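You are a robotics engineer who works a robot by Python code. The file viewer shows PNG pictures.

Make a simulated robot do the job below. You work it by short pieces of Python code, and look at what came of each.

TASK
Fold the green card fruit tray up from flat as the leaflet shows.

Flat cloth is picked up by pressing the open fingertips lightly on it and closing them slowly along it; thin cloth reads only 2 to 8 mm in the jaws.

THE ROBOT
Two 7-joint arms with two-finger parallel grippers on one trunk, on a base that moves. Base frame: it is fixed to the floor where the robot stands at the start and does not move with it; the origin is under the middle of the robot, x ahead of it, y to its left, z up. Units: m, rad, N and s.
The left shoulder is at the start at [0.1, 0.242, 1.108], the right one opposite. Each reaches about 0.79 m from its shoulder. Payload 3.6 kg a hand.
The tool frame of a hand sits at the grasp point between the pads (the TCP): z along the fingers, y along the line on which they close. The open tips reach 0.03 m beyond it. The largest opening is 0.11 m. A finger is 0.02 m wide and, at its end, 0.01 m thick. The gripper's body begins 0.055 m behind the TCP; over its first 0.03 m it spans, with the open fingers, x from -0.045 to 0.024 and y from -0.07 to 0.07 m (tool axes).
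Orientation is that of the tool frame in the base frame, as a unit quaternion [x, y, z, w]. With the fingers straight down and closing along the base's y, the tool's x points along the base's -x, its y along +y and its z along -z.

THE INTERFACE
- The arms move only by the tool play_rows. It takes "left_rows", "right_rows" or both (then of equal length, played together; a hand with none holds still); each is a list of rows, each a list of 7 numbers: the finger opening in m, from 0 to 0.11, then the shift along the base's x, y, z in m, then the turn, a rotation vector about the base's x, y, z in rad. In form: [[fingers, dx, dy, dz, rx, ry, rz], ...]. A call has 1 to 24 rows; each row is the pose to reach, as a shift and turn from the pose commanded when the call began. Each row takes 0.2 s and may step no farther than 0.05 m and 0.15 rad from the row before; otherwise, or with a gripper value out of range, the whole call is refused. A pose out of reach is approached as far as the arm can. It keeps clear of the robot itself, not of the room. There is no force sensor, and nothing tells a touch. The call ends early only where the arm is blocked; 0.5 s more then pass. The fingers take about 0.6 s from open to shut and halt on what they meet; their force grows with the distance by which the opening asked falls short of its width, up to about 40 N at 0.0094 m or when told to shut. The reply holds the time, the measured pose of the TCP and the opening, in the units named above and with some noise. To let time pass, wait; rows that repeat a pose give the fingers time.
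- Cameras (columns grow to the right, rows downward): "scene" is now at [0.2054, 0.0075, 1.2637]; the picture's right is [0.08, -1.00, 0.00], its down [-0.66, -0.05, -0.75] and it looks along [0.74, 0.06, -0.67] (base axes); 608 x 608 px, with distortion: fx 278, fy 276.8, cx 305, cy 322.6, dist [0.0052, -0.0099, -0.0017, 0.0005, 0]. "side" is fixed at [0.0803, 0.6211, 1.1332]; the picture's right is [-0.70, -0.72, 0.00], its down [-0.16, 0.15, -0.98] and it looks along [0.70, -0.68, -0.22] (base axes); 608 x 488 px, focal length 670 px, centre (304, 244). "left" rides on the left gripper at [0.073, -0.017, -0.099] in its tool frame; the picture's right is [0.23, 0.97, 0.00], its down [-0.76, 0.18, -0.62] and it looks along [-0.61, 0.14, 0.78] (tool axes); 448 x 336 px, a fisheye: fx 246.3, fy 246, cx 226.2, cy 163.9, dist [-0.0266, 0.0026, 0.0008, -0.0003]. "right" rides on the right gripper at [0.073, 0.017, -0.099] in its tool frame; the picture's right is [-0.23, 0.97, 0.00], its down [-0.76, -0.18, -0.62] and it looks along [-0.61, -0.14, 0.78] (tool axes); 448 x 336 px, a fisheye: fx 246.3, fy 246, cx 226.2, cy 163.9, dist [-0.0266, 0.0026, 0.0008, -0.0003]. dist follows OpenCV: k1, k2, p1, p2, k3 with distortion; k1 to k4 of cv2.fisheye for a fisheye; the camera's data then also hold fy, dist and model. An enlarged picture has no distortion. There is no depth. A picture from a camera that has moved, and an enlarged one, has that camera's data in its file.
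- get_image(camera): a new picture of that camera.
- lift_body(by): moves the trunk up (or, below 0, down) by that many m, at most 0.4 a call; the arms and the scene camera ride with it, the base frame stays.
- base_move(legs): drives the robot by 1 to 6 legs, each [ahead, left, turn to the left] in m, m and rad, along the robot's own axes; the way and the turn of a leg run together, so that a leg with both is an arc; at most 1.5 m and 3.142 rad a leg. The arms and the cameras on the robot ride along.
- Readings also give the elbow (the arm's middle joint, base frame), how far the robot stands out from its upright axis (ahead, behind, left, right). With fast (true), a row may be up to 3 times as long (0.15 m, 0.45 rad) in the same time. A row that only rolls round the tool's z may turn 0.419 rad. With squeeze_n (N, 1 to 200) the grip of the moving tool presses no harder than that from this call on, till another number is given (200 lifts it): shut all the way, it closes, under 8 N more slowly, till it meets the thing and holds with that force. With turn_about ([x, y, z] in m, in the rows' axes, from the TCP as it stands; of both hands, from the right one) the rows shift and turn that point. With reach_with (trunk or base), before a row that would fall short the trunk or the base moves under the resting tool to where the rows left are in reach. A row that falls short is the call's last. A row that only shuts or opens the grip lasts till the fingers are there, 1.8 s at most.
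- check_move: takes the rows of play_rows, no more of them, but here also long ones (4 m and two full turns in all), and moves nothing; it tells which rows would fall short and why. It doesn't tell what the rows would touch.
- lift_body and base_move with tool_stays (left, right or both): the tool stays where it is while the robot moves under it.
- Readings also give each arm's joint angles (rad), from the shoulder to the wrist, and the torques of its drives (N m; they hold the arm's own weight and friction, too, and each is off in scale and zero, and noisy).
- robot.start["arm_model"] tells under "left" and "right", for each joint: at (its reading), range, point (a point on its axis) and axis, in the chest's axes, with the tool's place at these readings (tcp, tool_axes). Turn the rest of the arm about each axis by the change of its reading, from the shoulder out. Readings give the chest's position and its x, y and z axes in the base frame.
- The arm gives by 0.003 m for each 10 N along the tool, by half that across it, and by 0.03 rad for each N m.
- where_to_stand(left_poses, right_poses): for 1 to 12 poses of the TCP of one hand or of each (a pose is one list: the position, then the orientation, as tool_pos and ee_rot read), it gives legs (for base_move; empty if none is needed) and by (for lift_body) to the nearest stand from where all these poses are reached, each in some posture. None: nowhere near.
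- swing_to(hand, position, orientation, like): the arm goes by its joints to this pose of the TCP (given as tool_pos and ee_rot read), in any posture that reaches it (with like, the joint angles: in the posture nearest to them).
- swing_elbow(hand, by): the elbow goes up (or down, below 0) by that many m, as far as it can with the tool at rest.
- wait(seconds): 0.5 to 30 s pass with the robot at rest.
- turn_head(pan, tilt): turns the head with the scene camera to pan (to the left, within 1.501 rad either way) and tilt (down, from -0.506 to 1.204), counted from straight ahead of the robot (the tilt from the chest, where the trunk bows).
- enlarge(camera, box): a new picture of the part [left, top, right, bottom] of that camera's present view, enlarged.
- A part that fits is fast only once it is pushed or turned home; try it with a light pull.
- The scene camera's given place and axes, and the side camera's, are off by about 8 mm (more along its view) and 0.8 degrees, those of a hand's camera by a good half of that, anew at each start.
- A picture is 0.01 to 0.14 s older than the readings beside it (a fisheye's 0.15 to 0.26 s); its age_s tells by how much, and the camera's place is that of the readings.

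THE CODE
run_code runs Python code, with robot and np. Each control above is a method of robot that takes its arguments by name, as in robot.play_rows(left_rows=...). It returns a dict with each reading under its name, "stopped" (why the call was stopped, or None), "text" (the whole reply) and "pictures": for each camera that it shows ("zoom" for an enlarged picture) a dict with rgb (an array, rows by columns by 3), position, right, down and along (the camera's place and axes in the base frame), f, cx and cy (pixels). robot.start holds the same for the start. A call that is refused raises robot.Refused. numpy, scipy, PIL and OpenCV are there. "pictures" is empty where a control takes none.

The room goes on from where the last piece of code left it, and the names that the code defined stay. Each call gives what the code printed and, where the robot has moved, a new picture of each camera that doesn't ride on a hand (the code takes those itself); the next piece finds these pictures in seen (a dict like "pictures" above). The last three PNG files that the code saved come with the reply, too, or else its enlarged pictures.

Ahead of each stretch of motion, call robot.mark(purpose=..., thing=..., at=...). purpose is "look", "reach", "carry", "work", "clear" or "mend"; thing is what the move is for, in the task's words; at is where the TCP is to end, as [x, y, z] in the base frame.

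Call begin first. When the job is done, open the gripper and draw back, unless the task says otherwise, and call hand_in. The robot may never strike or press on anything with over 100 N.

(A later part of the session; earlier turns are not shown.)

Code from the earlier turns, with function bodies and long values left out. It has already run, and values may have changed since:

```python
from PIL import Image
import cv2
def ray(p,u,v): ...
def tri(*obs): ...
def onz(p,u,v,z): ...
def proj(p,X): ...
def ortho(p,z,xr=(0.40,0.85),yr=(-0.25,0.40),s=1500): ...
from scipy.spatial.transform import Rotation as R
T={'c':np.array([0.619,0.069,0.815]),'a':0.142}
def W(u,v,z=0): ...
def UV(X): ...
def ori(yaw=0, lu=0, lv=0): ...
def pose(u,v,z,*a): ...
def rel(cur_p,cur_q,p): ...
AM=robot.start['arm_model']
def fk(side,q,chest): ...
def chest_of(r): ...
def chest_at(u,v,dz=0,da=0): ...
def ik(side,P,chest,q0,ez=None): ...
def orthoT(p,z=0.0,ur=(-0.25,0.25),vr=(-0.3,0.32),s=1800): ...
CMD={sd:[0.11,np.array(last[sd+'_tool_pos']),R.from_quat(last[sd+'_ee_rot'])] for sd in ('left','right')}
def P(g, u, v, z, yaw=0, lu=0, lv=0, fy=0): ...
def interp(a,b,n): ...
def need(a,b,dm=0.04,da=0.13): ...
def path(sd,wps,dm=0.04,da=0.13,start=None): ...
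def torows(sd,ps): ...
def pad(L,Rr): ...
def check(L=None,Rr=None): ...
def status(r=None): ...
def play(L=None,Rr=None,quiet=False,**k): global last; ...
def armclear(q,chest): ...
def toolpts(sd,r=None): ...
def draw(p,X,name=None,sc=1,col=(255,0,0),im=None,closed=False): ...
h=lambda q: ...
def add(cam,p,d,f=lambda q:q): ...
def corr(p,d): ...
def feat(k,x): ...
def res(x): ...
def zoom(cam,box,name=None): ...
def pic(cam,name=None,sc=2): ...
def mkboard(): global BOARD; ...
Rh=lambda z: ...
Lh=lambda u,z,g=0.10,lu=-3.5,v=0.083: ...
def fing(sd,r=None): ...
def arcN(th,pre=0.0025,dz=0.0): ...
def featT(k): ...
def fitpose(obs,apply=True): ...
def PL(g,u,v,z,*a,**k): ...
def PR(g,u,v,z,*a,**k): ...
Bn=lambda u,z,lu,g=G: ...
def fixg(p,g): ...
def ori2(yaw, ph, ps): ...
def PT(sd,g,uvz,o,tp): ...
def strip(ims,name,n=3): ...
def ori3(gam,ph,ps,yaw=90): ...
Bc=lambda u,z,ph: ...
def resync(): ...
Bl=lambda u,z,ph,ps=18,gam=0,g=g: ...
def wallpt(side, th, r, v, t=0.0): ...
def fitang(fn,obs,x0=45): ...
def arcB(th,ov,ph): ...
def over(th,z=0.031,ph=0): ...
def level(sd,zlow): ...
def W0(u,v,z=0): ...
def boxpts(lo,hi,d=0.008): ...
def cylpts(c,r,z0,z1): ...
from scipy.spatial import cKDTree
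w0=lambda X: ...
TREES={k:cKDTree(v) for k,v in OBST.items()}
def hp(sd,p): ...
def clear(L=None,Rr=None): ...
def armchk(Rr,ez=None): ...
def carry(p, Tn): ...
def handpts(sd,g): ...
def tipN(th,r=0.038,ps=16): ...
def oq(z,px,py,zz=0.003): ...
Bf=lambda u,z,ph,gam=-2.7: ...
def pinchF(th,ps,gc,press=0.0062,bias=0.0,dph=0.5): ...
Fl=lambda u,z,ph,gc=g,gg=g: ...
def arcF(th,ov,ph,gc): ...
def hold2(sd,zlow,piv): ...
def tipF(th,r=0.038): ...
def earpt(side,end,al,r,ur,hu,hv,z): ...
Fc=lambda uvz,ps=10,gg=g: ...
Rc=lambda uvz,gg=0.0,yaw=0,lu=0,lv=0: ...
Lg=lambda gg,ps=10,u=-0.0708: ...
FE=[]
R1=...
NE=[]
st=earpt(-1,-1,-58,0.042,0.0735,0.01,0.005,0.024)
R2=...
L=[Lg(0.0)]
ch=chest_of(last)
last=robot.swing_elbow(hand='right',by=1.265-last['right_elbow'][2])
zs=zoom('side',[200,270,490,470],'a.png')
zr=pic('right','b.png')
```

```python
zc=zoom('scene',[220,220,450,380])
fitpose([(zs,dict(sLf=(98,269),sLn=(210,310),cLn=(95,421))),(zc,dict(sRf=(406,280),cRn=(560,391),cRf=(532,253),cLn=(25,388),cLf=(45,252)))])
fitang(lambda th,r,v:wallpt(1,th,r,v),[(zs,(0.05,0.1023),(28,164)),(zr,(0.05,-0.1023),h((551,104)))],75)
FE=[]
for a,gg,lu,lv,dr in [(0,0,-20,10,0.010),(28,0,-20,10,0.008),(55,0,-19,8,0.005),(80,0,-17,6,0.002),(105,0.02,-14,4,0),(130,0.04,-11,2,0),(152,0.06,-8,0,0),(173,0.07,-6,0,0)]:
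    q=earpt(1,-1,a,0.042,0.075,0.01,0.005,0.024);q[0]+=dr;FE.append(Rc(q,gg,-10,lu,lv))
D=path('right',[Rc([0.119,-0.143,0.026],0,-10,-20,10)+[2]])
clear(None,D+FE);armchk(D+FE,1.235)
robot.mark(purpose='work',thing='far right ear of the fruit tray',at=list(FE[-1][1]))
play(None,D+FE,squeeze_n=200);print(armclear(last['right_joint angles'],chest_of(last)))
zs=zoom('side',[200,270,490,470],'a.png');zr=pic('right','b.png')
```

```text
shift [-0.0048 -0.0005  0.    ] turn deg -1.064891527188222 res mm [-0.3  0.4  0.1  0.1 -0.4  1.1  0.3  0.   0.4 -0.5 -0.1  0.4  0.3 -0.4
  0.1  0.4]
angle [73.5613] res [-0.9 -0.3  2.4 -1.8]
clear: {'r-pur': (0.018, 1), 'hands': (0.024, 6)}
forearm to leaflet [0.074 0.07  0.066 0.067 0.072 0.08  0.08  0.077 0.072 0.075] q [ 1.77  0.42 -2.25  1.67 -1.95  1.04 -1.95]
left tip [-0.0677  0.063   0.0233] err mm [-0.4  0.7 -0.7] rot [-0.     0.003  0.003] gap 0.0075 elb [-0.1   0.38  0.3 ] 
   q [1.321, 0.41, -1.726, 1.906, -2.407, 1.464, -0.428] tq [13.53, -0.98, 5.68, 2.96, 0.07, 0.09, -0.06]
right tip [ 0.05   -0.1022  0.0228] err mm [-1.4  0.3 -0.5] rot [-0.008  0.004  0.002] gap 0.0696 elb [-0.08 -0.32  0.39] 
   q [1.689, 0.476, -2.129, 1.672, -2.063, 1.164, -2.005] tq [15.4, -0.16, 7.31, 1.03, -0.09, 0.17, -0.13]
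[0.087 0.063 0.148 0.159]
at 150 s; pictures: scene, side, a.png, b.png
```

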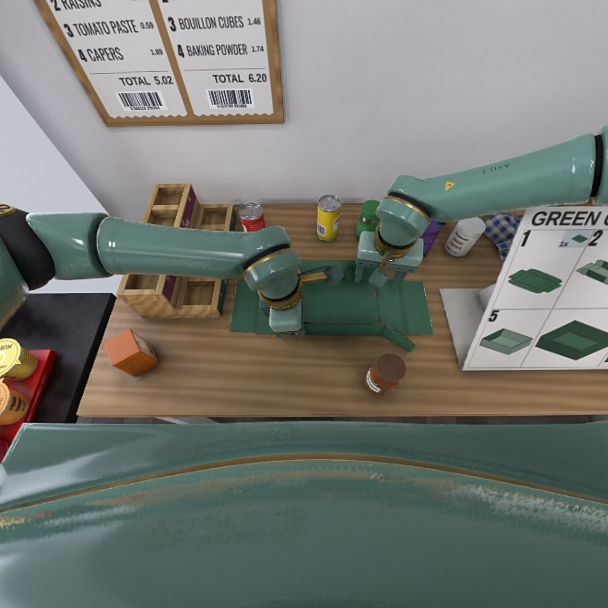

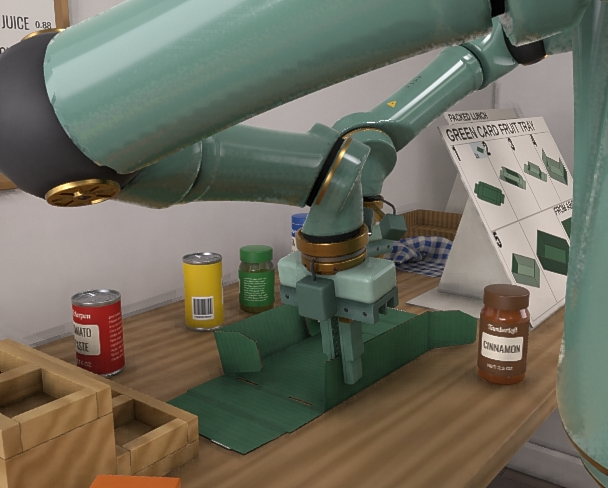

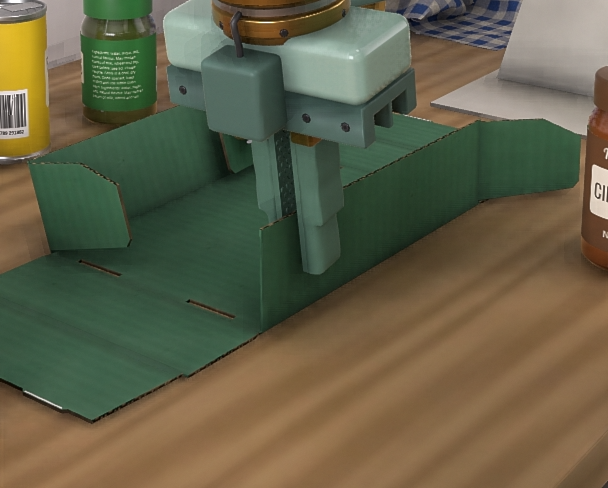

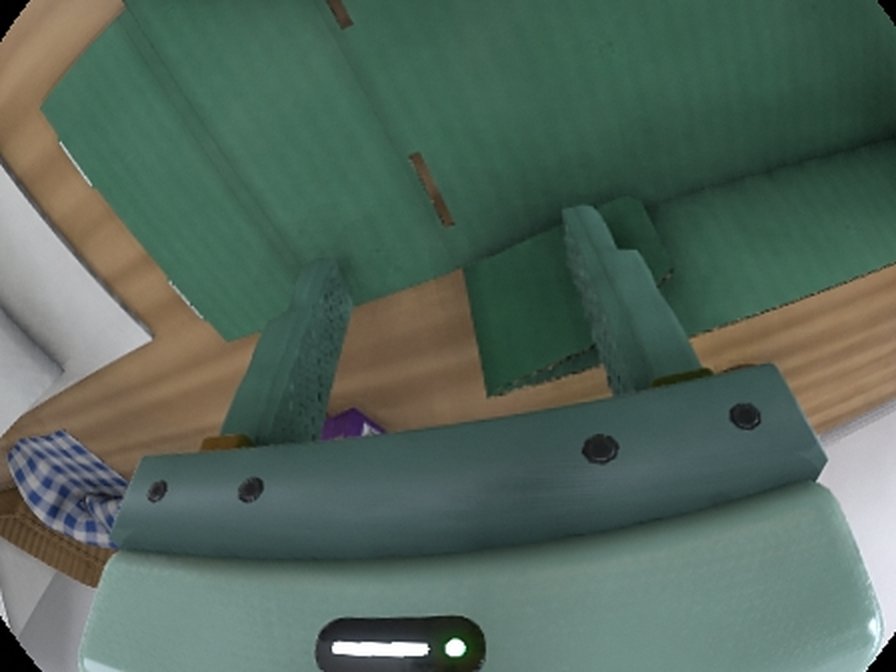

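```python
tip=UV(onz(zc,503,438,0.8215));print(tip,np.degrees(np.arctan2(tip[0]+0.072,-tip[1]-0.1032)))
st=[-0.1225,-0.124,0.024]
NE=[]
for a,gg,lv,r,lu in [(-22,0,0,0.046,4),(3,0,0,0.044,2),(28,0,0,0.042,0),(54,0,0,0.042,-3),(80,0.01,-1,0.042,-5),(105,0.03,-2,0.042,-5),(130,0.05,-3,0.042,-3),(152,0.07,-4,0.042,0),(171,0.085,-5,0.042,0)]:
    NE.append(Rc(earpt(-1,-1,a,r,0.0725,0.01,0.005,0.024),gg,0,lu,lv))
R2=path('right',[Rc([0.058,-0.066,0.048],0.07,-10,-6,0)+[1],Rc([0.03,-0.075,0.07],0.055,-8,-4,0)+[1],Rc([-0.10,-0.118,0.07],0.0,0,4,0)+[4],Rc([st[0],st[1],0.056],0,0,6)+[1],Rc(st,0,0,6)+[1]])
for X in (R2,NE):clear(None,X);armchk(X,1.2)
check(None,R2+NE)
```

```text
[-0.1044 -0.1598  0.0025] -29.76255889581156
clear: {'hands': (0.028, 2), 'r-jar': (0.011, 7)}
forearm to leaflet [0.063 0.075 0.08  0.088 0.098 0.111 0.113 0.101] q [ 1.64  0.7  -2.14  2.18 -2.23  1.31 -1.96]
clear: {'r-jar': (0.025, 0), 'r-leaf': (0.023, 1), 'hands': (0.039, 7)}
forearm to leaflet [0.092 0.084 0.078 0.076 0.075 0.074 0.072 0.07  0.075] q [ 1.63  0.67 -2.11  2.02 -2.19  1.17 -2.02]
check: every row is in reach
at 150 s; pictures: scene, side
```

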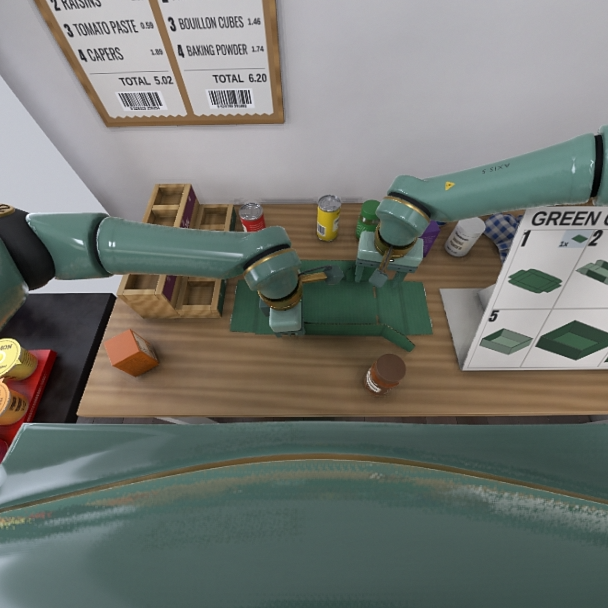

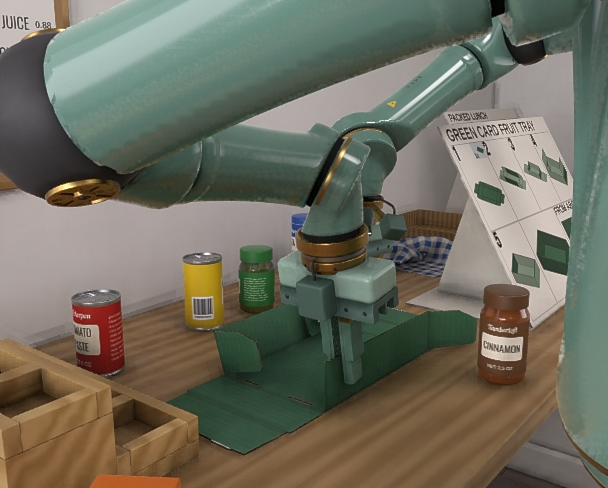

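```python
status()
print(len(R2), len(NE))
for r in R2[:3]+R2[-2:]: print(round(r[0],3), np.round(UV(r[1]),3))
for r in NE[::3]+NE[-1:]: print(round(r[0],3), np.round(UV(r[1]),3))
p1=zoom('scene',[200,200,470,400],'a.png')
p2=zoom('side',[130,230,490,480],'b.png')
```

```text
left tip [-0.0677  0.063   0.0233] err mm [-0.4  0.7 -0.7] rot [-0.     0.003  0.003] gap 0.0075 elb [-0.1   0.38  0.3 ] 
   q [1.321, 0.41, -1.726, 1.906, -2.407, 1.464, -0.428] tq [13.53, -0.98, 5.68, 2.96, 0.07, 0.09, -0.06]
right tip [ 0.05   -0.1022  0.0228] err mm [-1.4  0.3 -0.5] rot [-0.008  0.004  0.002] gap 0.0696 elb [-0.08 -0.32  0.39] 
   q [1.689, 0.476, -2.129, 1.672, -2.063, 1.164, -2.005] tq [15.4, -0.16, 7.31, 1.03, -0.09, 0.17, -0.13]
8 9
0.07 [ 0.048 -0.105  0.077]
0.055 [ 0.023 -0.107  0.1  ]
0.041 [-0.007 -0.111  0.1  ]
0.0 [-0.119 -0.129  0.086]
0.0 [-0.119 -0.129  0.054]
0 [-0.099 -0.146  0.054]
0 [-0.047 -0.142  0.054]
0.05 [-0.035 -0.116  0.052]
0.085 [-0.054 -0.113  0.05 ]
at 150 s; pictures: a.png, b.png
```

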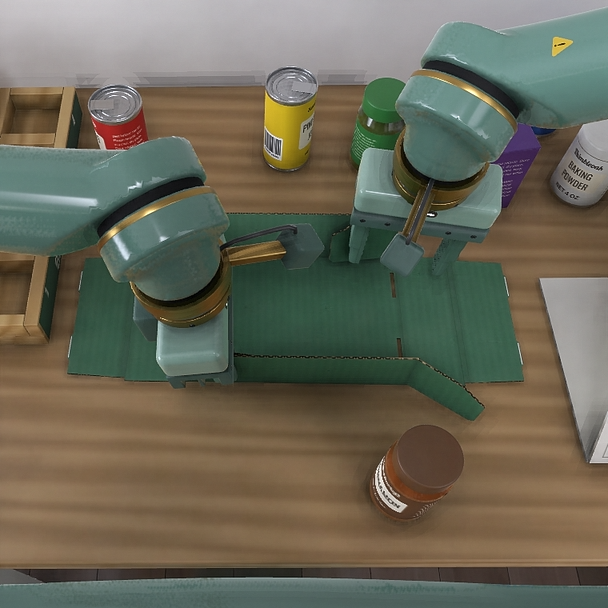

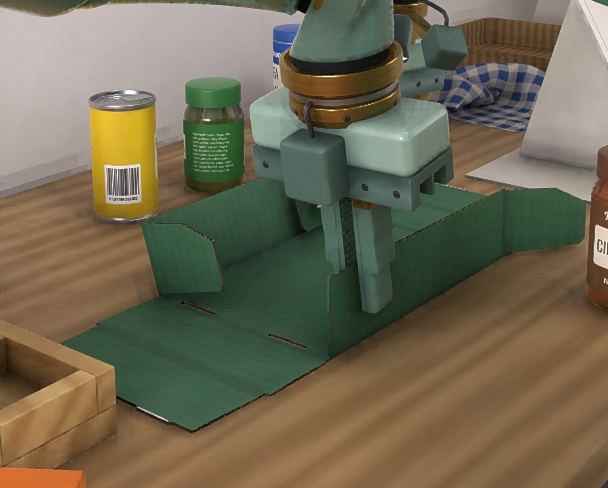

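```python
clear(None,R2)
robot.mark(purpose='reach',thing='near right ear of the tray',at=[float(x) for x in R2[-1][1]])
play(None,R2)
print(np.round(fing('right'),3))
p1=zoom('scene',[200,200,470,400],'a.png')
p2=zoom('side',[130,230,490,480],'b.png')
p3=pic('right','c.png')
```

```text
clear: {'hands': (0.028, 2), 'r-jar': (0.011, 7)}
left tip [-0.0677  0.0631  0.0232] err mm [-0.5  0.8 -0.7] rot [0.001 0.002 0.001] gap 0.0075 elb [-0.1   0.38  0.3 ] 
   q [1.321, 0.41, -1.726, 1.904, -2.407, 1.463, -0.429] tq [13.16, -1.4, 5.93, 2.77, -0.01, -0.06, -0.01]
right tip [-0.1248 -0.1323  0.0232] err mm [-2.2 -3.  -0.8] rot [-0.009  0.001  0.003] gap 0.0002 elb [-0.11 -0.37  0.4 ] 
   q [1.717, 0.656, -2.248, 2.192, -2.182, 1.22, -1.895] tq [11.51, -0.04, 6.35, 2.86, 0.1, 0.31, -0.15]
[[-0.115 -0.132  0.022]
 [-0.135 -0.132  0.024]
 [-0.115 -0.132  0.022]
 [-0.135 -0.132  0.024]]
at 152 s; pictures: scene, side, a.png, b.png, c.png
```

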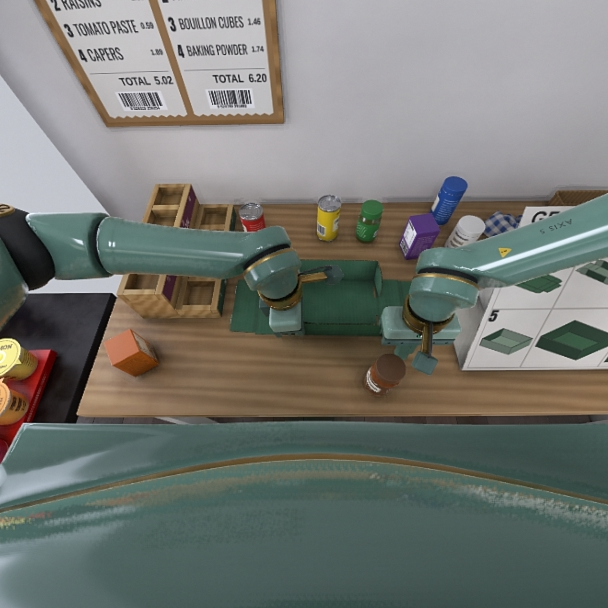

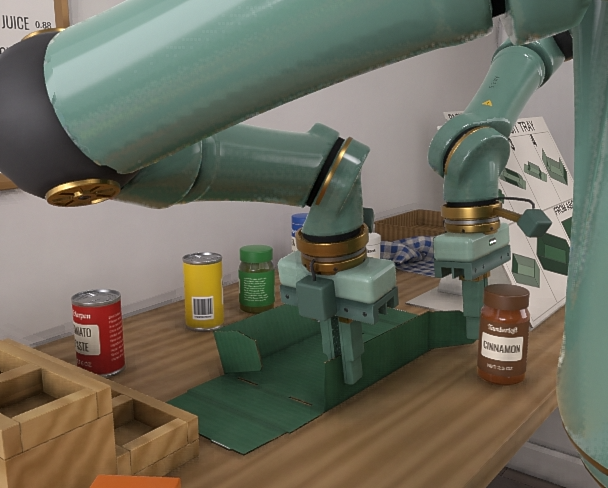

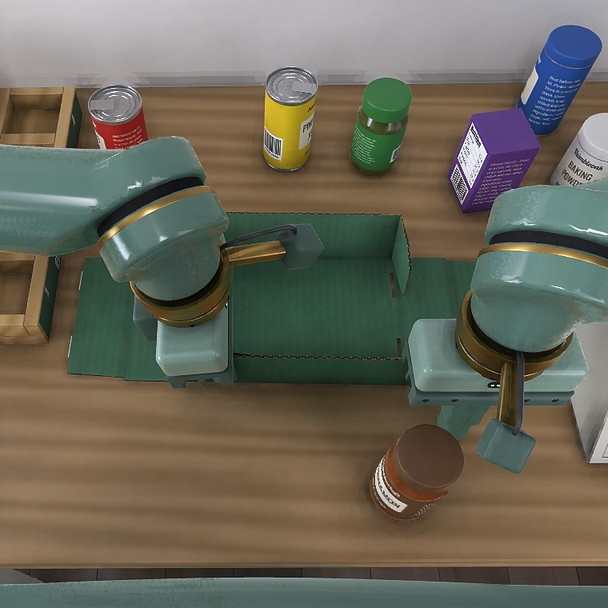

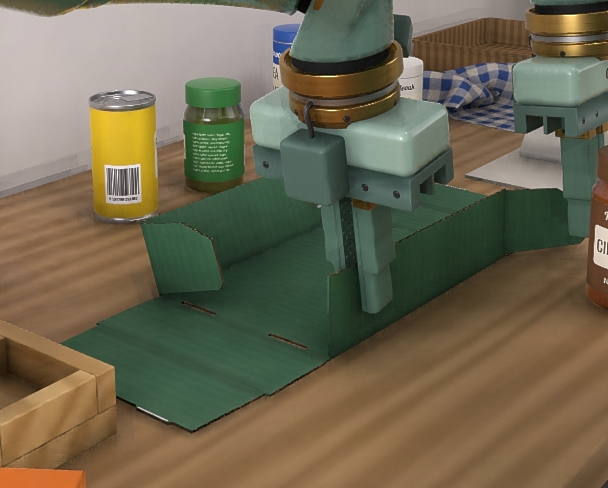

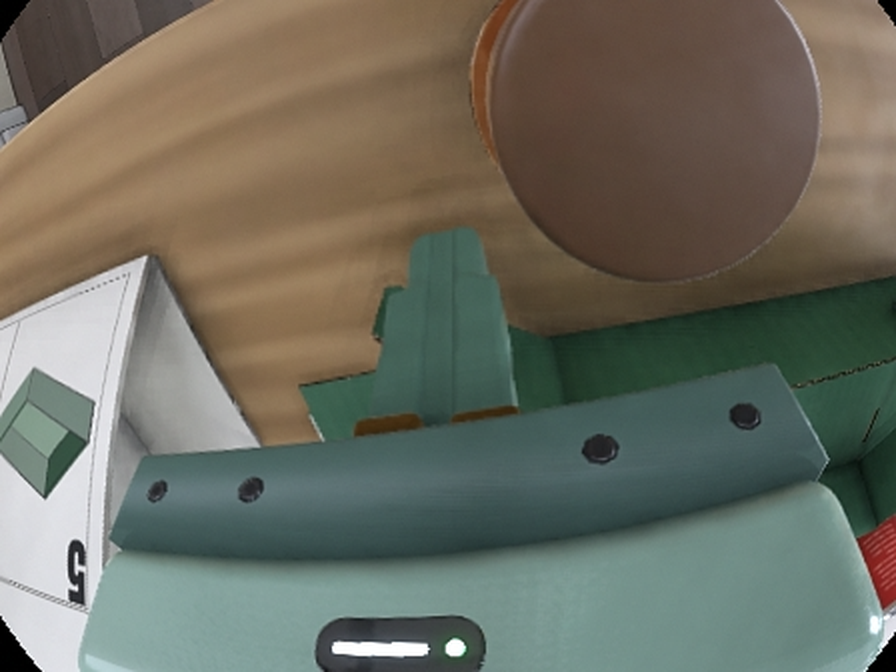

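```python
clear(None,NE)
robot.mark(purpose='work',thing='near right ear of the tray',at=[float(x) for x in NE[-1][1]])
play(None,NE)
print(np.round(fing('right'),3))
p1=zoom('scene',[200,200,470,400],'a.png')
p2=zoom('side',[130,230,490,480],'b.png')
p3=pic('right','c.png')
```

```text
clear: {'r-jar': (0.025, 0), 'r-leaf': (0.023, 1), 'hands': (0.039, 7)}
left tip [-0.068   0.0629  0.0232] err mm [-0.7  0.6 -0.7] rot [0.001 0.002 0.001] gap 0.0075 elb [-0.1   0.38  0.3 ] 
   q [1.323, 0.41, -1.726, 1.906, -2.407, 1.463, -0.429] tq [13.27, -0.34, 6.13, 2.85, -0.05, -0.15, -0.01]
right tip [-0.0552 -0.109   0.0207] err mm [-0.7  1.9  0.9] rot [-0.003  0.002  0.004] gap 0.085 elb [-0.11 -0.37  0.39] 
   q [1.67, 0.653, -2.149, 2.025, -2.162, 1.145, -2.0] tq [11.97, 0.56, 6.98, 2.57, 0.1, 0.06, -0.18]
[[-0.045 -0.151  0.017]
 [-0.065 -0.151  0.017]
 [-0.045 -0.067  0.024]
 [-0.065 -0.067  0.024]]
at 154 s; pictures: scene, side, a.png, b.png, c.png
```

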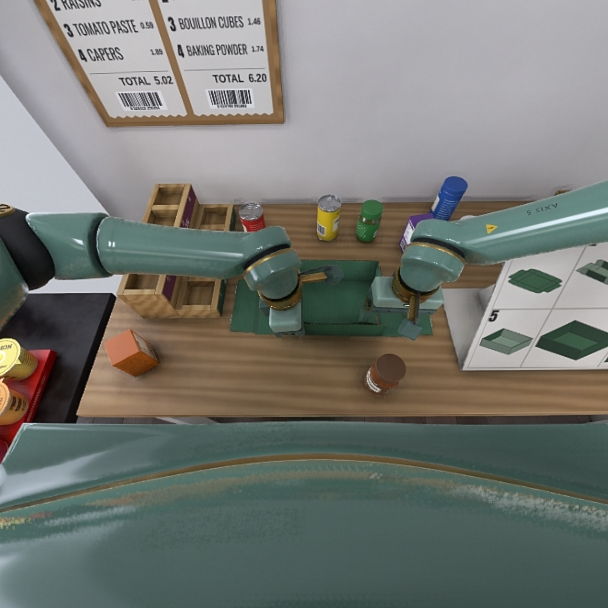

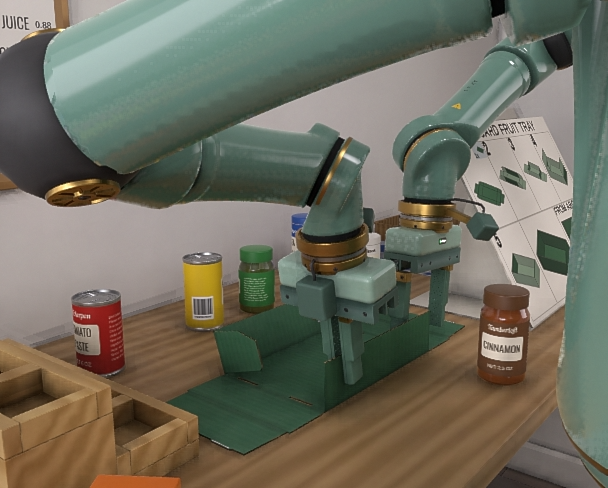

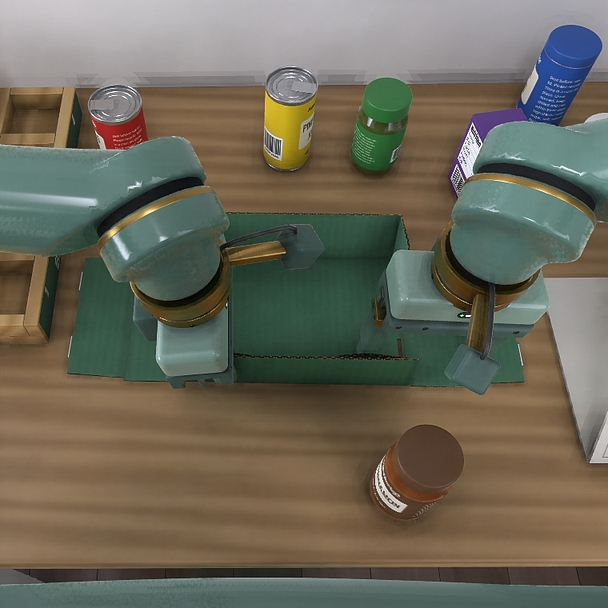

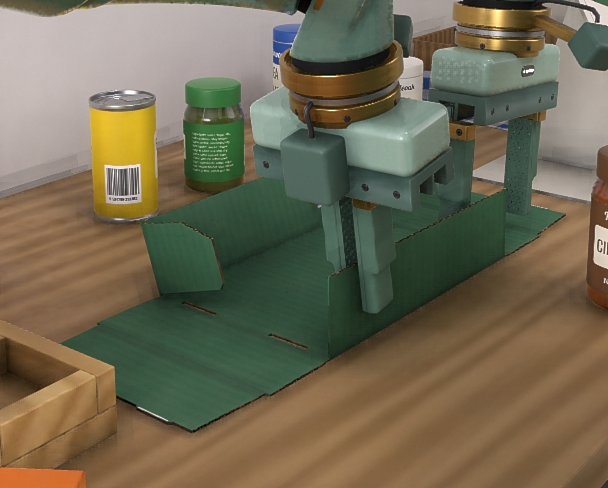

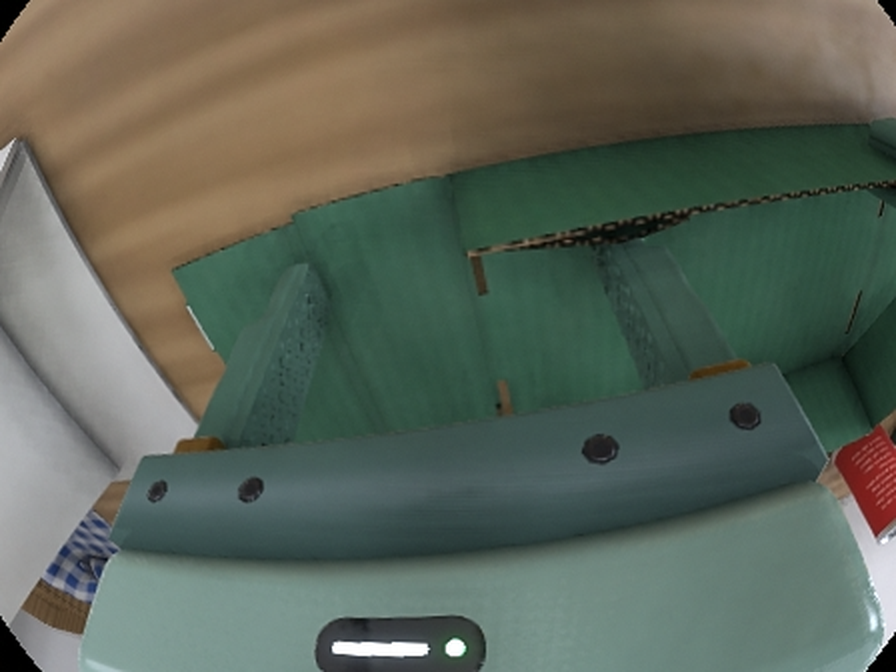

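```python
import time, shutil
print(shutil.which('gcc'), shutil.which('cc'))
print({k:np.round(v['range'],2).tolist() if isinstance(v,dict) and 'range' in v else None for k,v in enumerate(robot.start['arm_model']['left'].get('joints',[]))} if isinstance(robot.start['arm_model']['left'],dict) else robot.start['arm_model']['left'])
print(TREES.keys())
p1=zoom('side',[380,220,480,350],'a.png')
p2=zoom('side',[300,290,400,410],'b.png')
```

```text
None None
{}
dict_keys(['jar', 'yel', 'grn', 'red', 'pur', 'rack', 'leaf'])
at 154 s; pictures: a.png, b.png
```

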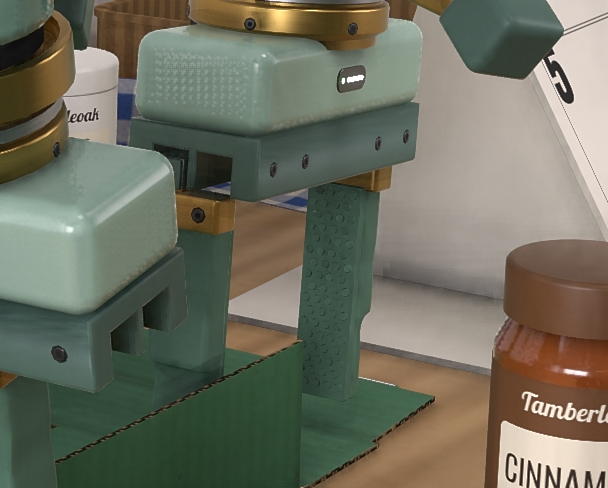

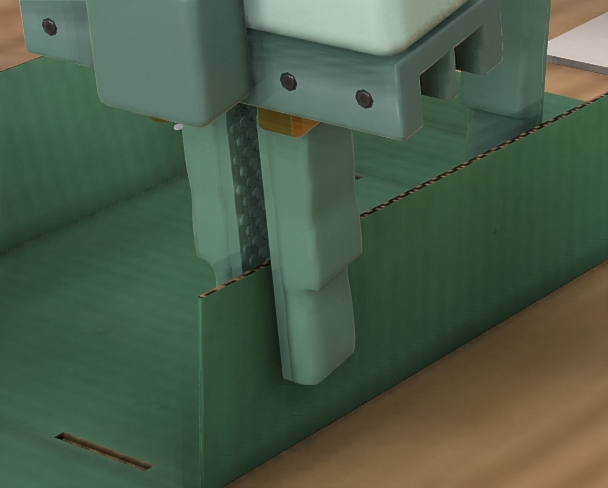

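```python
print(AM['left']['range'])
from scipy.optimize import minimize
LK=np.array([54.,6.,50.])  # mm
SS=np.r_[np.arange(15,54,0.75),np.arange(54,60,0.75),np.arange(60,110.01,0.5)]
LEN=np.stack([np.clip(SS,0,54),np.clip(SS-54,0,6),np.clip(SS-60,0,50)],1)
def chain(th):
    c=np.cumsum(th);d=np.stack([-np.cos(c),np.sin(c)],1);dn=np.stack([np.sin(c),np.cos(c)],1)
    X=LEN@d+[0,1.8]
    J=np.stack([LEN[:,j:]@dn[j:] for j in range(3)],2)
    return X,J
def sdbox(t,s,t0,t1,s0,s1,r=1.5):
    qt=np.abs(t-(t0+t1)/2)-((t1-t0)/2-r);qs=np.abs(s-(s0+s1)/2)-((s1-s0)/2-r)
    a=np.maximum(qt,0);b=np.maximum(qs,0);n=np.hypot(a,b)+1e-9;ins=(qt<=0)&(qs<=0)
    d=np.where(ins,np.maximum(qt,qs),n)-r
    gt=np.where(ins,qt>qs,a/n)*np.sign(t-(t0+t1)/2);gs=np.where(ins,qt<=qs,b/n)*np.sign(s-(s0+s1)/2)
    return d,gt,gs
def fframes(hd):
    # hd = (x,z of finger A's pad-side tip corner, lean outward deg, gap); x inward
    x,z,lam,g=hd;l=np.radians(lam);up=np.array([-np.sin(l),np.cos(l)]);ey=np.array([np.cos(l),np.sin(l)])
    A=np.array([x,z]);return [(A,ey,up),(A-g*ey,-ey,up)]
def fsd(X,fr):
    o,et,es=fr;t=(X-o)@et;s=(X-o)@es
    d,gt,gs=sdbox(t,s,0,10,0,40);d2,gt2,gs2=sdbox(t,s,0,15,30,85,2.5);m=d2<d
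    d=np.where(m,d2,d);gt=np.where(m,gt2,gt);gs=np.where(m,gs2,gs)
    return d-0.8,gt[:,None]*et+gs[:,None]*es,t,s
def simflap(wps,th0,tp0,mu=(0.6,0.6),k=86.,kt=1.0,step=0.8,keep=0.5,stop=90,ks=4.):
    th=np.radians(th0).astype(float);tp=np.radians(tp0).astype(float);K=k*np.array([1,kt,kt]);out=[];kc=8.
    wps=np.array(wps,float);H=[wps[0]];idx=[0]
    for i,(a,b) in enumerate(zip(wps[:-1],wps[1:])):
        n=max(1,int(max(np.hypot(*(b-a)[:2]),abs(b-a)[2],abs(b-a)[3])/step));H+=[a+(b-a)*t for t in np.arange(1,n+1)/n];idx+=[i+1 if j==n-1 else -1 for j in range(n)]
    prev=None
    for hd,ii in zip(H,idx):
        frs=fframes(hd)
        anch=[]
        if prev:
            for (m,N,t,s),fr in zip(prev,frs):anch.append((m,N,fr[0]+t[:,None]*fr[1]+s[:,None]*fr[2]))
        def E(x):
            X,J=chain(x);e=0.5*(K*(x-tp)**2).sum();g=K*(x-tp)
            ex=x[0]-np.radians(stop)
            if ex>0:e+=0.5*ks*k*ex**2;g[0]+=ks*k*ex
            if x[0]<0:e+=0.5*100*k*x[0]**2;g[0]+=100*k*x[0]
            for f,fr in enumerate(frs):
                d,n,_,_=fsd(X,fr);m=d<0
                if m.any():e+=0.5*kc*(d[m]**2).sum();g+=kc*np.einsum('i,ij,ijk->k',d[m],n[m],J[m])
                if anch and len(anch[f][1]):
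                    m,N,Y=anch[f];tt=TT[f];sl=((X[m]-Y)*tt).sum(1);q=np.sqrt(sl**2+0.03**2)
                    e+=mu[f]*(N*q).sum();g+=mu[f]*np.einsum('i,ij,ijk->k',N*sl/q,tt,J[m])
            return e*1.0,g
        o=minimize(lambda y:(lambda r:(r[0],r[1]/100))(E(y/100)),th*100,jac=True,method='BFGS',options=dict(gtol=3e-3,maxiter=40));th=o.x/100
        tp=np.maximum(tp,keep*th);X,J=chain(th);prev=[];TT=[];Fs=[]
        for fr in frs:
            d,n,t,s=fsd(X,fr);m=np.where(d<0)[0];N=-kc*d[m];prev.append((m,N,t[m],s[m]));TT.append(np.stack([-n[m,1],n[m,0]],1))
            Fs.append((N.sum(),(SS[m]*N).sum()/max(N.sum(),1e-9)))
        out.append((hd,np.degrees(th),Fs,ii,np.degrees(tp)))
    return out
def simshow(out,name=None,all=False,n=6):
    ims=[]
    for hd,th,Fs,ii,tp in out:
        if ii<0:continue
        print(ii,np.round(hd).astype(int).tolist(),'a',np.round(th).astype(int).tolist(),'sum',int(th.sum()),'A %.1fN@%d B %.1fN@%d'%(Fs[0]+Fs[1]))
        im=np.full((300,360,3),255,np.uint8);tf=lambda X:np.round(np.stack([230+X[:,0]*2,290-X[:,1]*2],1)).astype(np.int32)
        cv2.polylines(im,[tf(np.array([[0,1.8],[60,1.8]]))],False,(0,120,0),2);cv2.polylines(im,[tf(np.array([[1.8,3],[1.8,52]]))],False,(200,120,0),2)
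        cv2.polylines(im,[tf(np.vstack([[0,1.8],chain(np.radians(th))[0]]))],False,(0,120,0),2)
        for o,et,es in fframes(hd):
            cv2.polylines(im,[tf(np.array([o+a*et+b*es for a,b in [(0,0),(10,0),(10,30),(15,30),(15,85),(0,85)]]))],True,(0,0,200),1)
        cv2.putText(im,str(ii),(5,20),0,0.6,(0,0,0),1);ims.append(im)
    if name:
        while len(ims)%n:ims.append(ims[0]*0+255)
        Image.fromarray(np.vstack([np.hstack(ims[i:i+n]) for i in range(0,len(ims),n)])).save(name)
wp=[(-120,20,20,0),(-105,27,20,0),(-90,45,20,0),(-70,55,20,0),(-45,48,20,0),(-11,40,20,0),(-13,60,22,10),(-14,82,25,30),(0,86,25,40),(15,80,25,45),(25,65,25,45),(27,48,20,40),(20,33,10,23),(8,22,0,9)]
t0=time.time();o=simflap(wp,[22,0,0],[22,0,0]);print(time.time()-t0);simshow(o,'a.png',n=5)
```

```text
[[-1.15192, 2.96706], [-0.40143, 2.56563], [-2.56563, 2.56563], [0.03491, 2.51327], [-2.86234, 2.86234], [-2.86234, 2.86234], [-3.00197, 3.00197]]
4.620027303695679
0 [-120, 20, 20, 0] a [22, 0, 0] sum 22 A 0.0N@0 B 0.0N@0
1 [-105, 27, 20, 0] a [23, 1, 1] sum 24 A 0.0N@110 B 0.0N@0
2 [-90, 45, 20, 0] a [30, 8, 8] sum 45 A 0.1N@110 B 0.0N@0
3 [-70, 55, 20, 0] a [35, 16, 15] sum 65 A 0.2N@110 B 0.0N@0
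4 [-45, 48, 20, 0] a [52, 17, 12] sum 81 A 1.0N@62 B 0.0N@0
5 [-11, 40, 20, 0] a [88, 12, 10] sum 110 A 1.5N@42 B 0.0N@0
6 [-13, 60, 22, 10] a [84, 17, 12] sum 112 A 0.8N@62 B 0.0N@0
7 [-14, 82, 25, 30] a [72, 22, 18] sum 112 A 0.4N@89 B 0.0N@0
8 [0, 86, 25, 40] a [76, 26, 22] sum 124 A 0.5N@95 B 0.0N@0
9 [15, 80, 25, 45] a [81, 33, 28] sum 142 A 0.6N@96 B 0.0N@0
10 [25, 65, 25, 45] a [83, 48, 40] sum 170 A 1.0N@89 B 0.0N@0
11 [27, 48, 20, 40] a [80, 65, 54] sum 198 A 1.3N@93 B 0.0N@0
12 [20, 33, 10, 23] a [85, 72, 76] sum 233 A 1.9N@90 B 4.3N@29
13 [8, 22, 0, 9] a [90, 95, 83] sum 267 A 2.0N@91 B 2.0N@51
at 154 s; pictures: a.png
```

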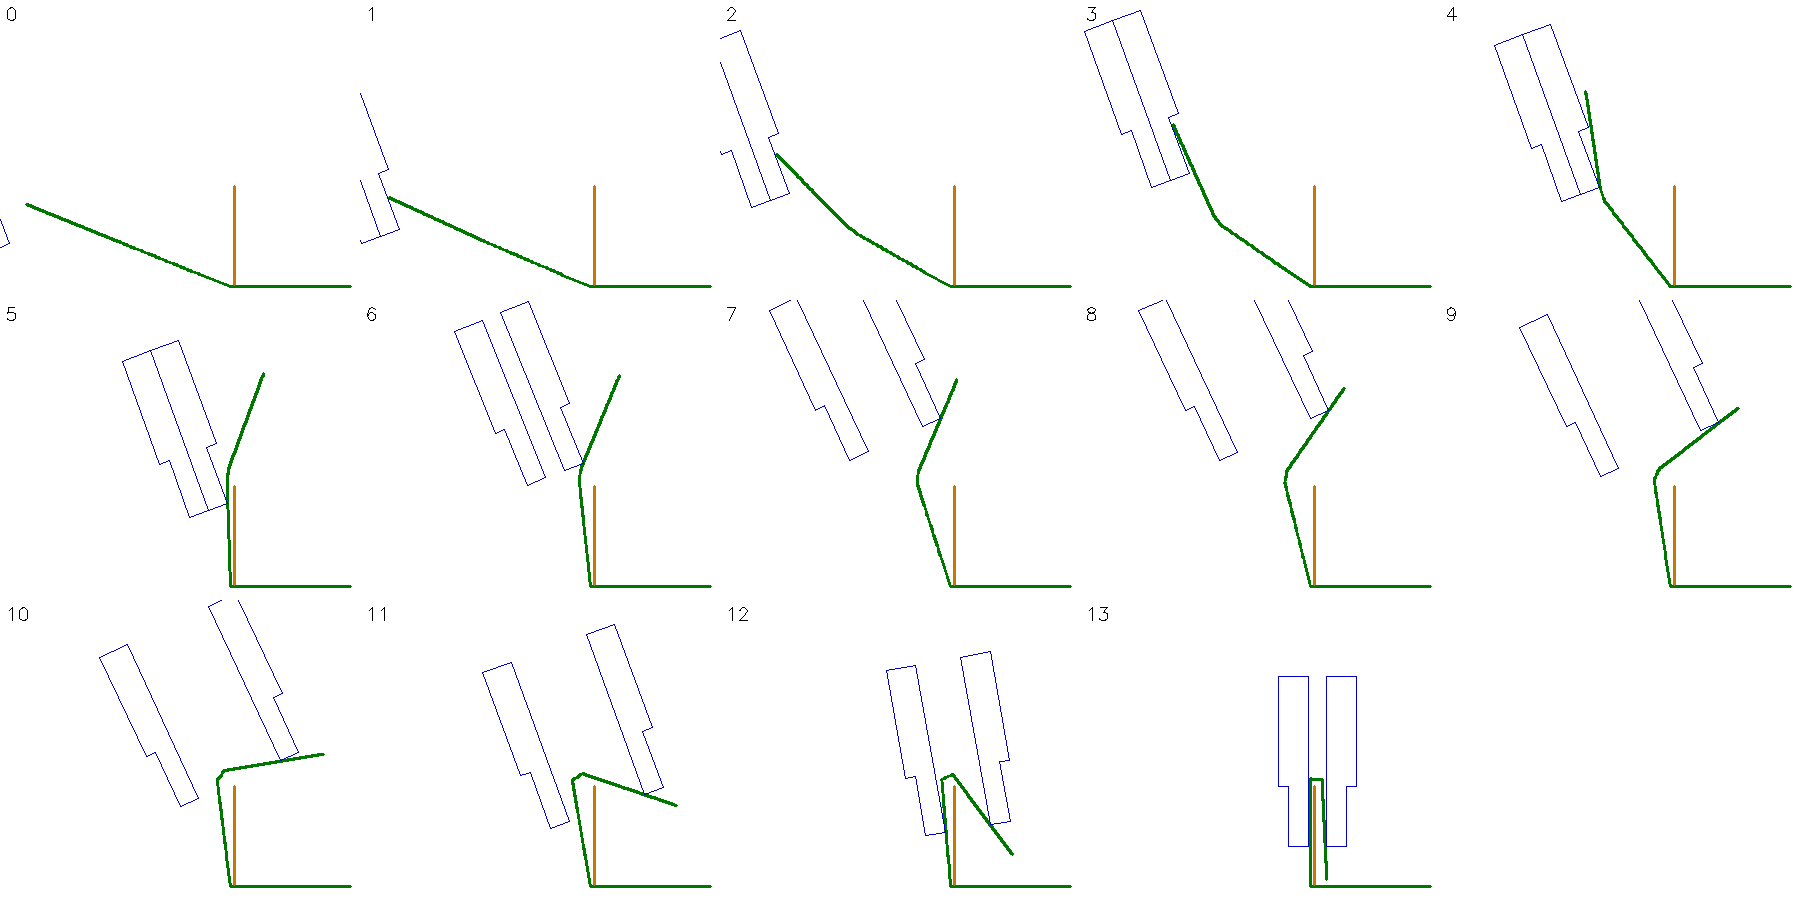

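```python
def tiltX(tau,dv=0,dz=0,pv=0.1032,pz=0.0015):
    Rt=R.from_rotvec([0,0,T['a']])*R.from_rotvec([-np.radians(tau),0,0])*R.from_rotvec([0,0,-T['a']]);c=W(0,pv,pz);d=W(0,dv,dz)-W(0,0,0)
    return Rt,c,d
def tiltP(p,tau,dv=0,dz=0):
    Rt,c,d=tiltX(tau,dv,dz);return [p[0],c+d+Rt.apply(p[1]-c),Rt*p[2]]
def tiltU(U,tau,dv=0,dz=0):
    U=np.atleast_2d(U);return np.array([0,0.1032+dv,0.0015+dz])+R.from_rotvec([-np.radians(tau),0,0]).apply(U-[0,0.1032,0.0015])
def WW(U): return np.array([W(*x) for x in np.atleast_2d(U)])
def quad(o,a,b,n=0.004):
    o,a,b=map(np.array,(o,a,b));return (o+np.linspace(0,1,max(2,int(np.linalg.norm(a)/n)))[:,None,None]*a+np.linspace(0,1,max(2,int(np.linalg.norm(b)/n)))[None,:,None]*b).reshape(-1,3)
def flappts(sg,ang,hw=0.068):
    o=np.array([-hw,sg*0.1032,0.002]);c=0;Q=[]
    for l,a in zip((0.054,0.006,0.05),ang):
        c+=np.radians(a);d=np.array([0,sg*np.cos(c),np.sin(c)])*l;Q.append(quad(o,[2*hw,0,0],d));o=o+d
    return np.vstack(Q)
def boxcloud(near=90,far=73,ears=(1,1,1,0)):
    Q=[quad([-0.0711,-0.1032,0.002],[0.1422,0,0],[0,0.2064,0],0.008)]
    for k,(sg,th) in enumerate(((1,far),(-1,near))):
        a=np.radians(th);up=np.array([sg*np.cos(a),0,np.sin(a)]);inw=np.array([-sg*np.sin(a),0,np.cos(a)])
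        Q.append(quad([sg*0.0711,-0.1032,0.002],[0,0.2064,0],up*0.05))
        for j,e in enumerate((-1,1)):
            if ears[2*j+k]:Q.append(quad([sg*0.0711,e*0.1015,0.002],inw*0.064,up*0.048))
    return np.vstack(Q)
L0=list(CMD['left']);TAU=47
ts=[0,0,0]+list(TAU*(lambda s:0.5*s+0.5*(3*s*s-2*s**3))(np.arange(1,9)/8))
LT=[tiltP(L0,t,0,0.0015*min(1,t/8)) for t in ts]
Rb=lambda uvz,g=0.11,lv=0,yaw=0:PT('right',g,uvz,ori(yaw,0,lv),[0,-g/2,0.03])   # right hand by the tip corner of its right pad
c=CMD['right'];up=[c[0],c[1]+[0,0,0.045],c[2]];up2=[0.09,c[1]+[0.005,0,0.085],c[2]]
fe=tiltU([0,-0.2135,0.002],TAU,0,0.0015)[0];print('flap end',fe)
RW=path('right',[up+[1],up2+[1],Rb([-0.04,-0.158,0.15],0.10,-8)+[2],Rb([-0.035,-0.158,0.20],0.11,-10)+[2],Rb([-0.035,-0.150,0.212],0.11,-10)+[1]])
L_,R_,n=pad(LT,RW);cl=np.vstack([boxcloud(),flappts(-1,(0,0,0))])
print([round(cKDTree(WW(tiltU(cl,ts[i],0,0.0015))).query(hp('right',R_[i]))[0].min(),3) for i in range(n)])
clear(LT,RW);check(LT,RW);print(np.round(UV(LT[-1][1]),3))
q=np.array(last['left_joint angles']);ch=chest_of(last)
for ez in (1.05,1.12,1.2):
    qq,e,er,pts=ik('left',np.r_[LT[-1][1],LT[-1][2].as_quat()],ch,q,ez);print(np.round(qq,2),round(e,4),[np.round(UV(x),2).tolist() for x in pts[3:]])
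```

```text
flap end [ 0.     -0.1124  0.235 ]
[np.float64(0.017), np.float64(0.056), np.float64(0.084), np.float64(0.101), np.float64(0.109), np.float64(0.111), np.float64(0.085), np.float64(0.046), np.float64(0.016), np.float64(0.023), np.float64(0.041)]
clear: {'hands': (0.037, 0), 'l-rack': (0.035, 10)}
check: every row is in reach
[-0.067  0.117  0.065]
[ 0.73  0.85 -1.19  1.92 -1.64  0.79 -1.23] 0.0 [[-0.24, 0.5, 0.23], [-0.17, 0.44, 0.2], [-0.07, 0.28, 0.17], [-0.07, 0.23, 0.14]]
[ 1.19  0.88 -1.78  1.92 -1.16  0.44 -1.33] 0.0 [[-0.19, 0.5, 0.3], [-0.14, 0.44, 0.25], [-0.07, 0.28, 0.17], [-0.07, 0.23, 0.14]]
[ 1.61  0.72 -2.34  1.92  0.22  0.26 -2.44] 0.0 [[-0.14, 0.47, 0.37], [-0.1, 0.42, 0.3], [-0.07, 0.28, 0.17], [-0.07, 0.23, 0.14]]
at 154 s; pictures: scene, side
```

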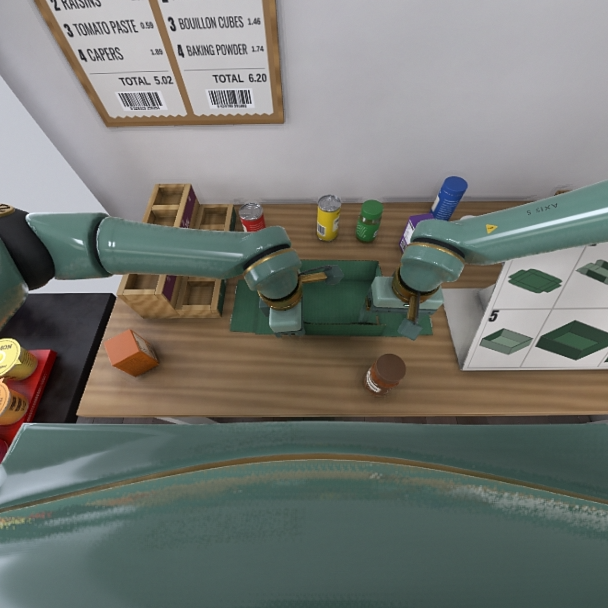

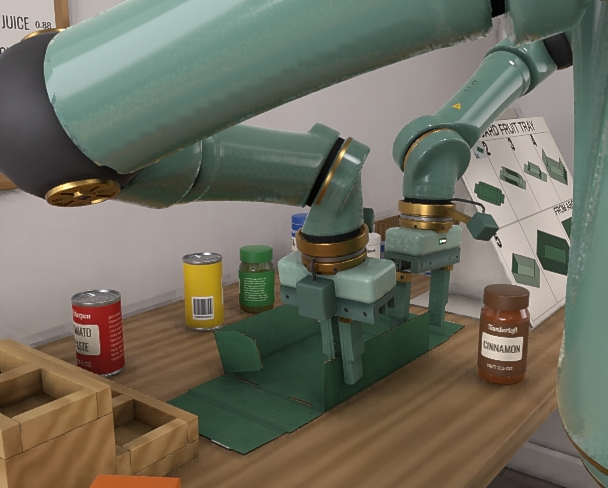

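```python
RW=path('right',[up+[1],up2+[1],Rb([-0.04,-0.165,0.15],0.10,-8)+[2],Rb([-0.035,-0.168,0.20],0.11,-10)+[3],Rb([-0.035,-0.140,0.208],0.11,-10)+[4]])
L_,R_,n=pad(LT,RW)
print([round(float(cKDTree(WW(tiltU(cl,ts[i],0,0.0015))).query(hp('right',R_[i]))[0].min()),3) for i in range(n)]);clear(LT,RW)
robot.mark(purpose='work',thing='end walls of the tray (tip it to bend the left end crease)',at=[float(x) for x in LT[-1][1]])
play(LT,RW)
p1=zoom('scene',[200,170,470,400],'a.png')
p2=zoom('side',[110,130,530,480],'b.png')
p3=pic('right','c.png')
```

```text
[0.017, 0.056, 0.084, 0.101, 0.099, 0.093, 0.069, 0.035, 0.01, 0.021, 0.032]
clear: {'hands': (0.037, 0), 'l-rack': (0.035, 10)}
left tip [-0.0692  0.0918  0.049 ] err mm [-1.9 -0.   0.8] rot [ 0.003  0.002 -0.001] gap 0.0075 elb [-0.23  0.5   0.25] 
   q [0.85, 0.881, -1.349, 1.925, -1.55, 0.691, -1.211] tq [10.3, 4.0, 4.58, 3.82, 0.13, -0.06, 0.07]
right tip [-0.0362 -0.0851  0.217 ] err mm [-1.2  1.  -0.5] rot [-0.01  -0.004  0.002] gap 0.11 elb [-0.14 -0.39  0.49] 
   q [2.049, 0.733, -1.908, 2.108, -1.744, 1.421, -2.243] tq [12.45, -0.44, 7.7, -0.03, 0.03, 0.08, -0.12]
at 157 s; pictures: scene, side, a.png, b.png, c.png
```

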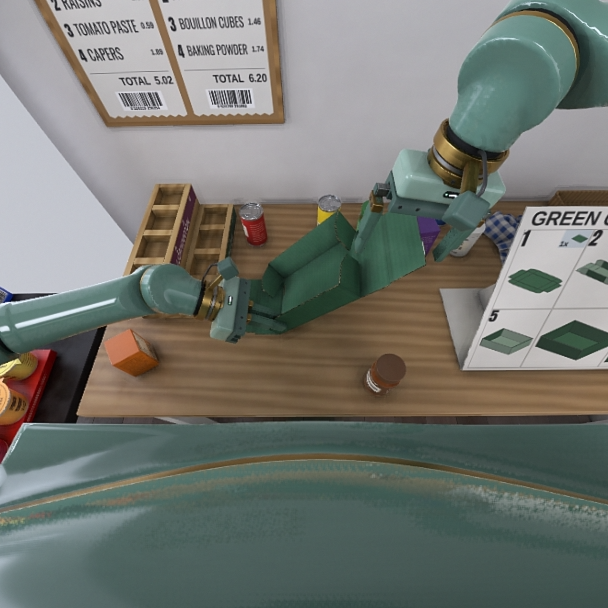

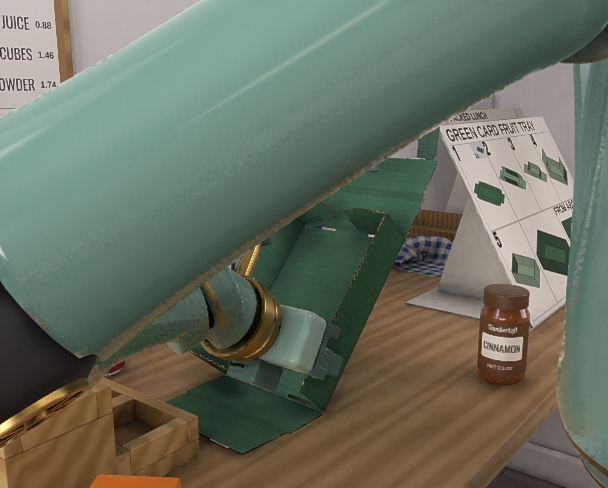

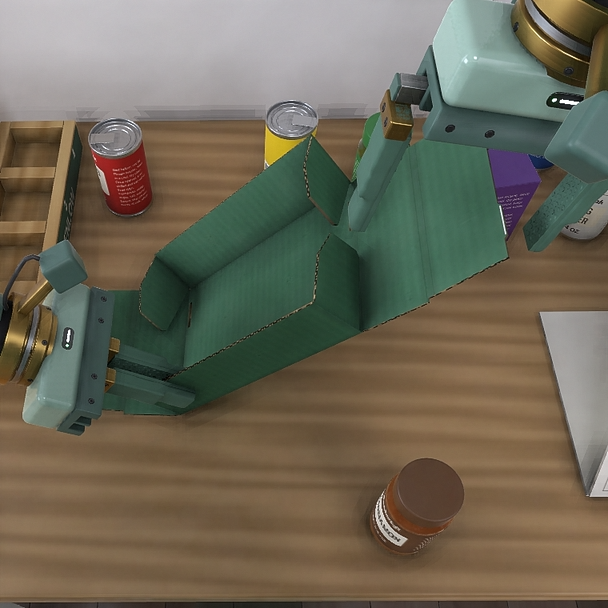

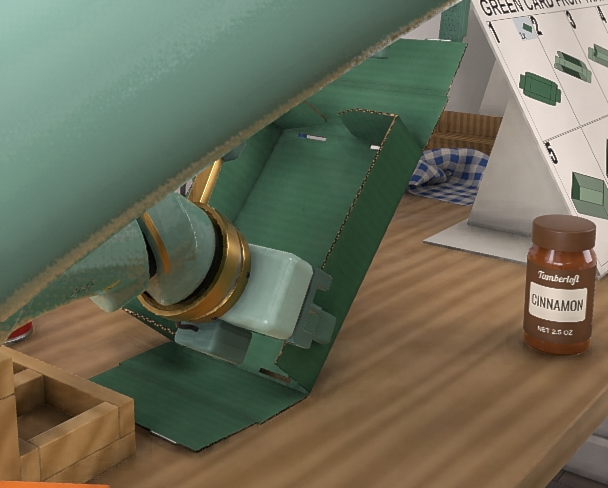

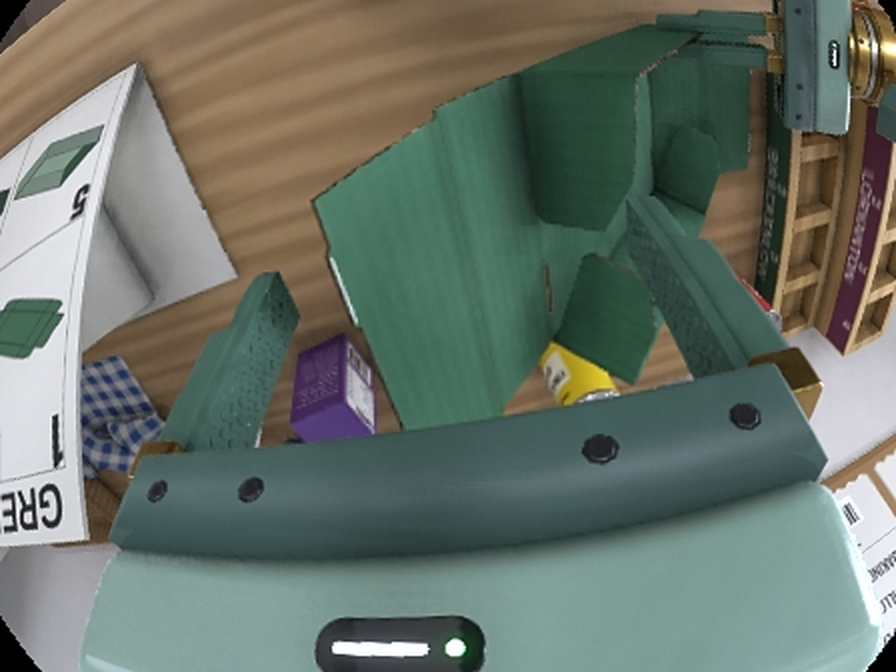

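```python
def tr(*o):
    X,e=tri(*o);return np.round(UV(X),4),round(e,4)
print('flap end near',tr((p1,507,256),(p2,466,42),(p3,*h((313,202)))))
print('crease near R',tr((p1,361,332),(p3,*h((519,73)))))
print('wall top near R',tr((p1,314,302),(p2,397,116),(p3,*h((638,76)))))
print('model', tiltU([[-0.0647,-0.2105,0.002],[-0.0711,-0.1032,0.002],[-0.0711,-0.1032,0.052]],TAU,0,0.0015))
print('near ear chamfer top',tr((p1,317,258),(p3,*h((635,182)))),'tip top',tr((p1,330,232),(p3,*h((600,228)))))
print('far ear hinge top',tr((p1,307,135),(p3,*h((640,385)))) )
print(np.round(fing('right'),4))
q1=zoom('scene',[310,220,440,300],'a.png')
```

```text
flap end near (array([-0.068 , -0.1138,  0.2313]), np.float64(0.0028))
crease near R (array([-0.0722, -0.0383,  0.1516]), np.float64(0.0007))
wall top near R (array([-0.0702, -0.0025,  0.1854]), np.float64(0.0012))
model [[-0.0647 -0.1104  0.2328]
 [-0.0711 -0.0372  0.1543]
 [-0.0711 -0.0006  0.1884]]
near ear chamfer top (array([-0.0262, -0.0059,  0.1781]), np.float64(0.001)) tip top (array([-0.0009, -0.0183,  0.1706]), np.float64(0.0025))
far ear hinge top (array([ 0.0926, -0.0036,  0.179 ]), np.float64(0.0004))
[[-0.026  -0.1394  0.208 ]
 [-0.046  -0.1394  0.208 ]
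 [-0.0263 -0.0308  0.226 ]
 [-0.0463 -0.0309  0.226 ]]
at 157 s; pictures: a.png
```

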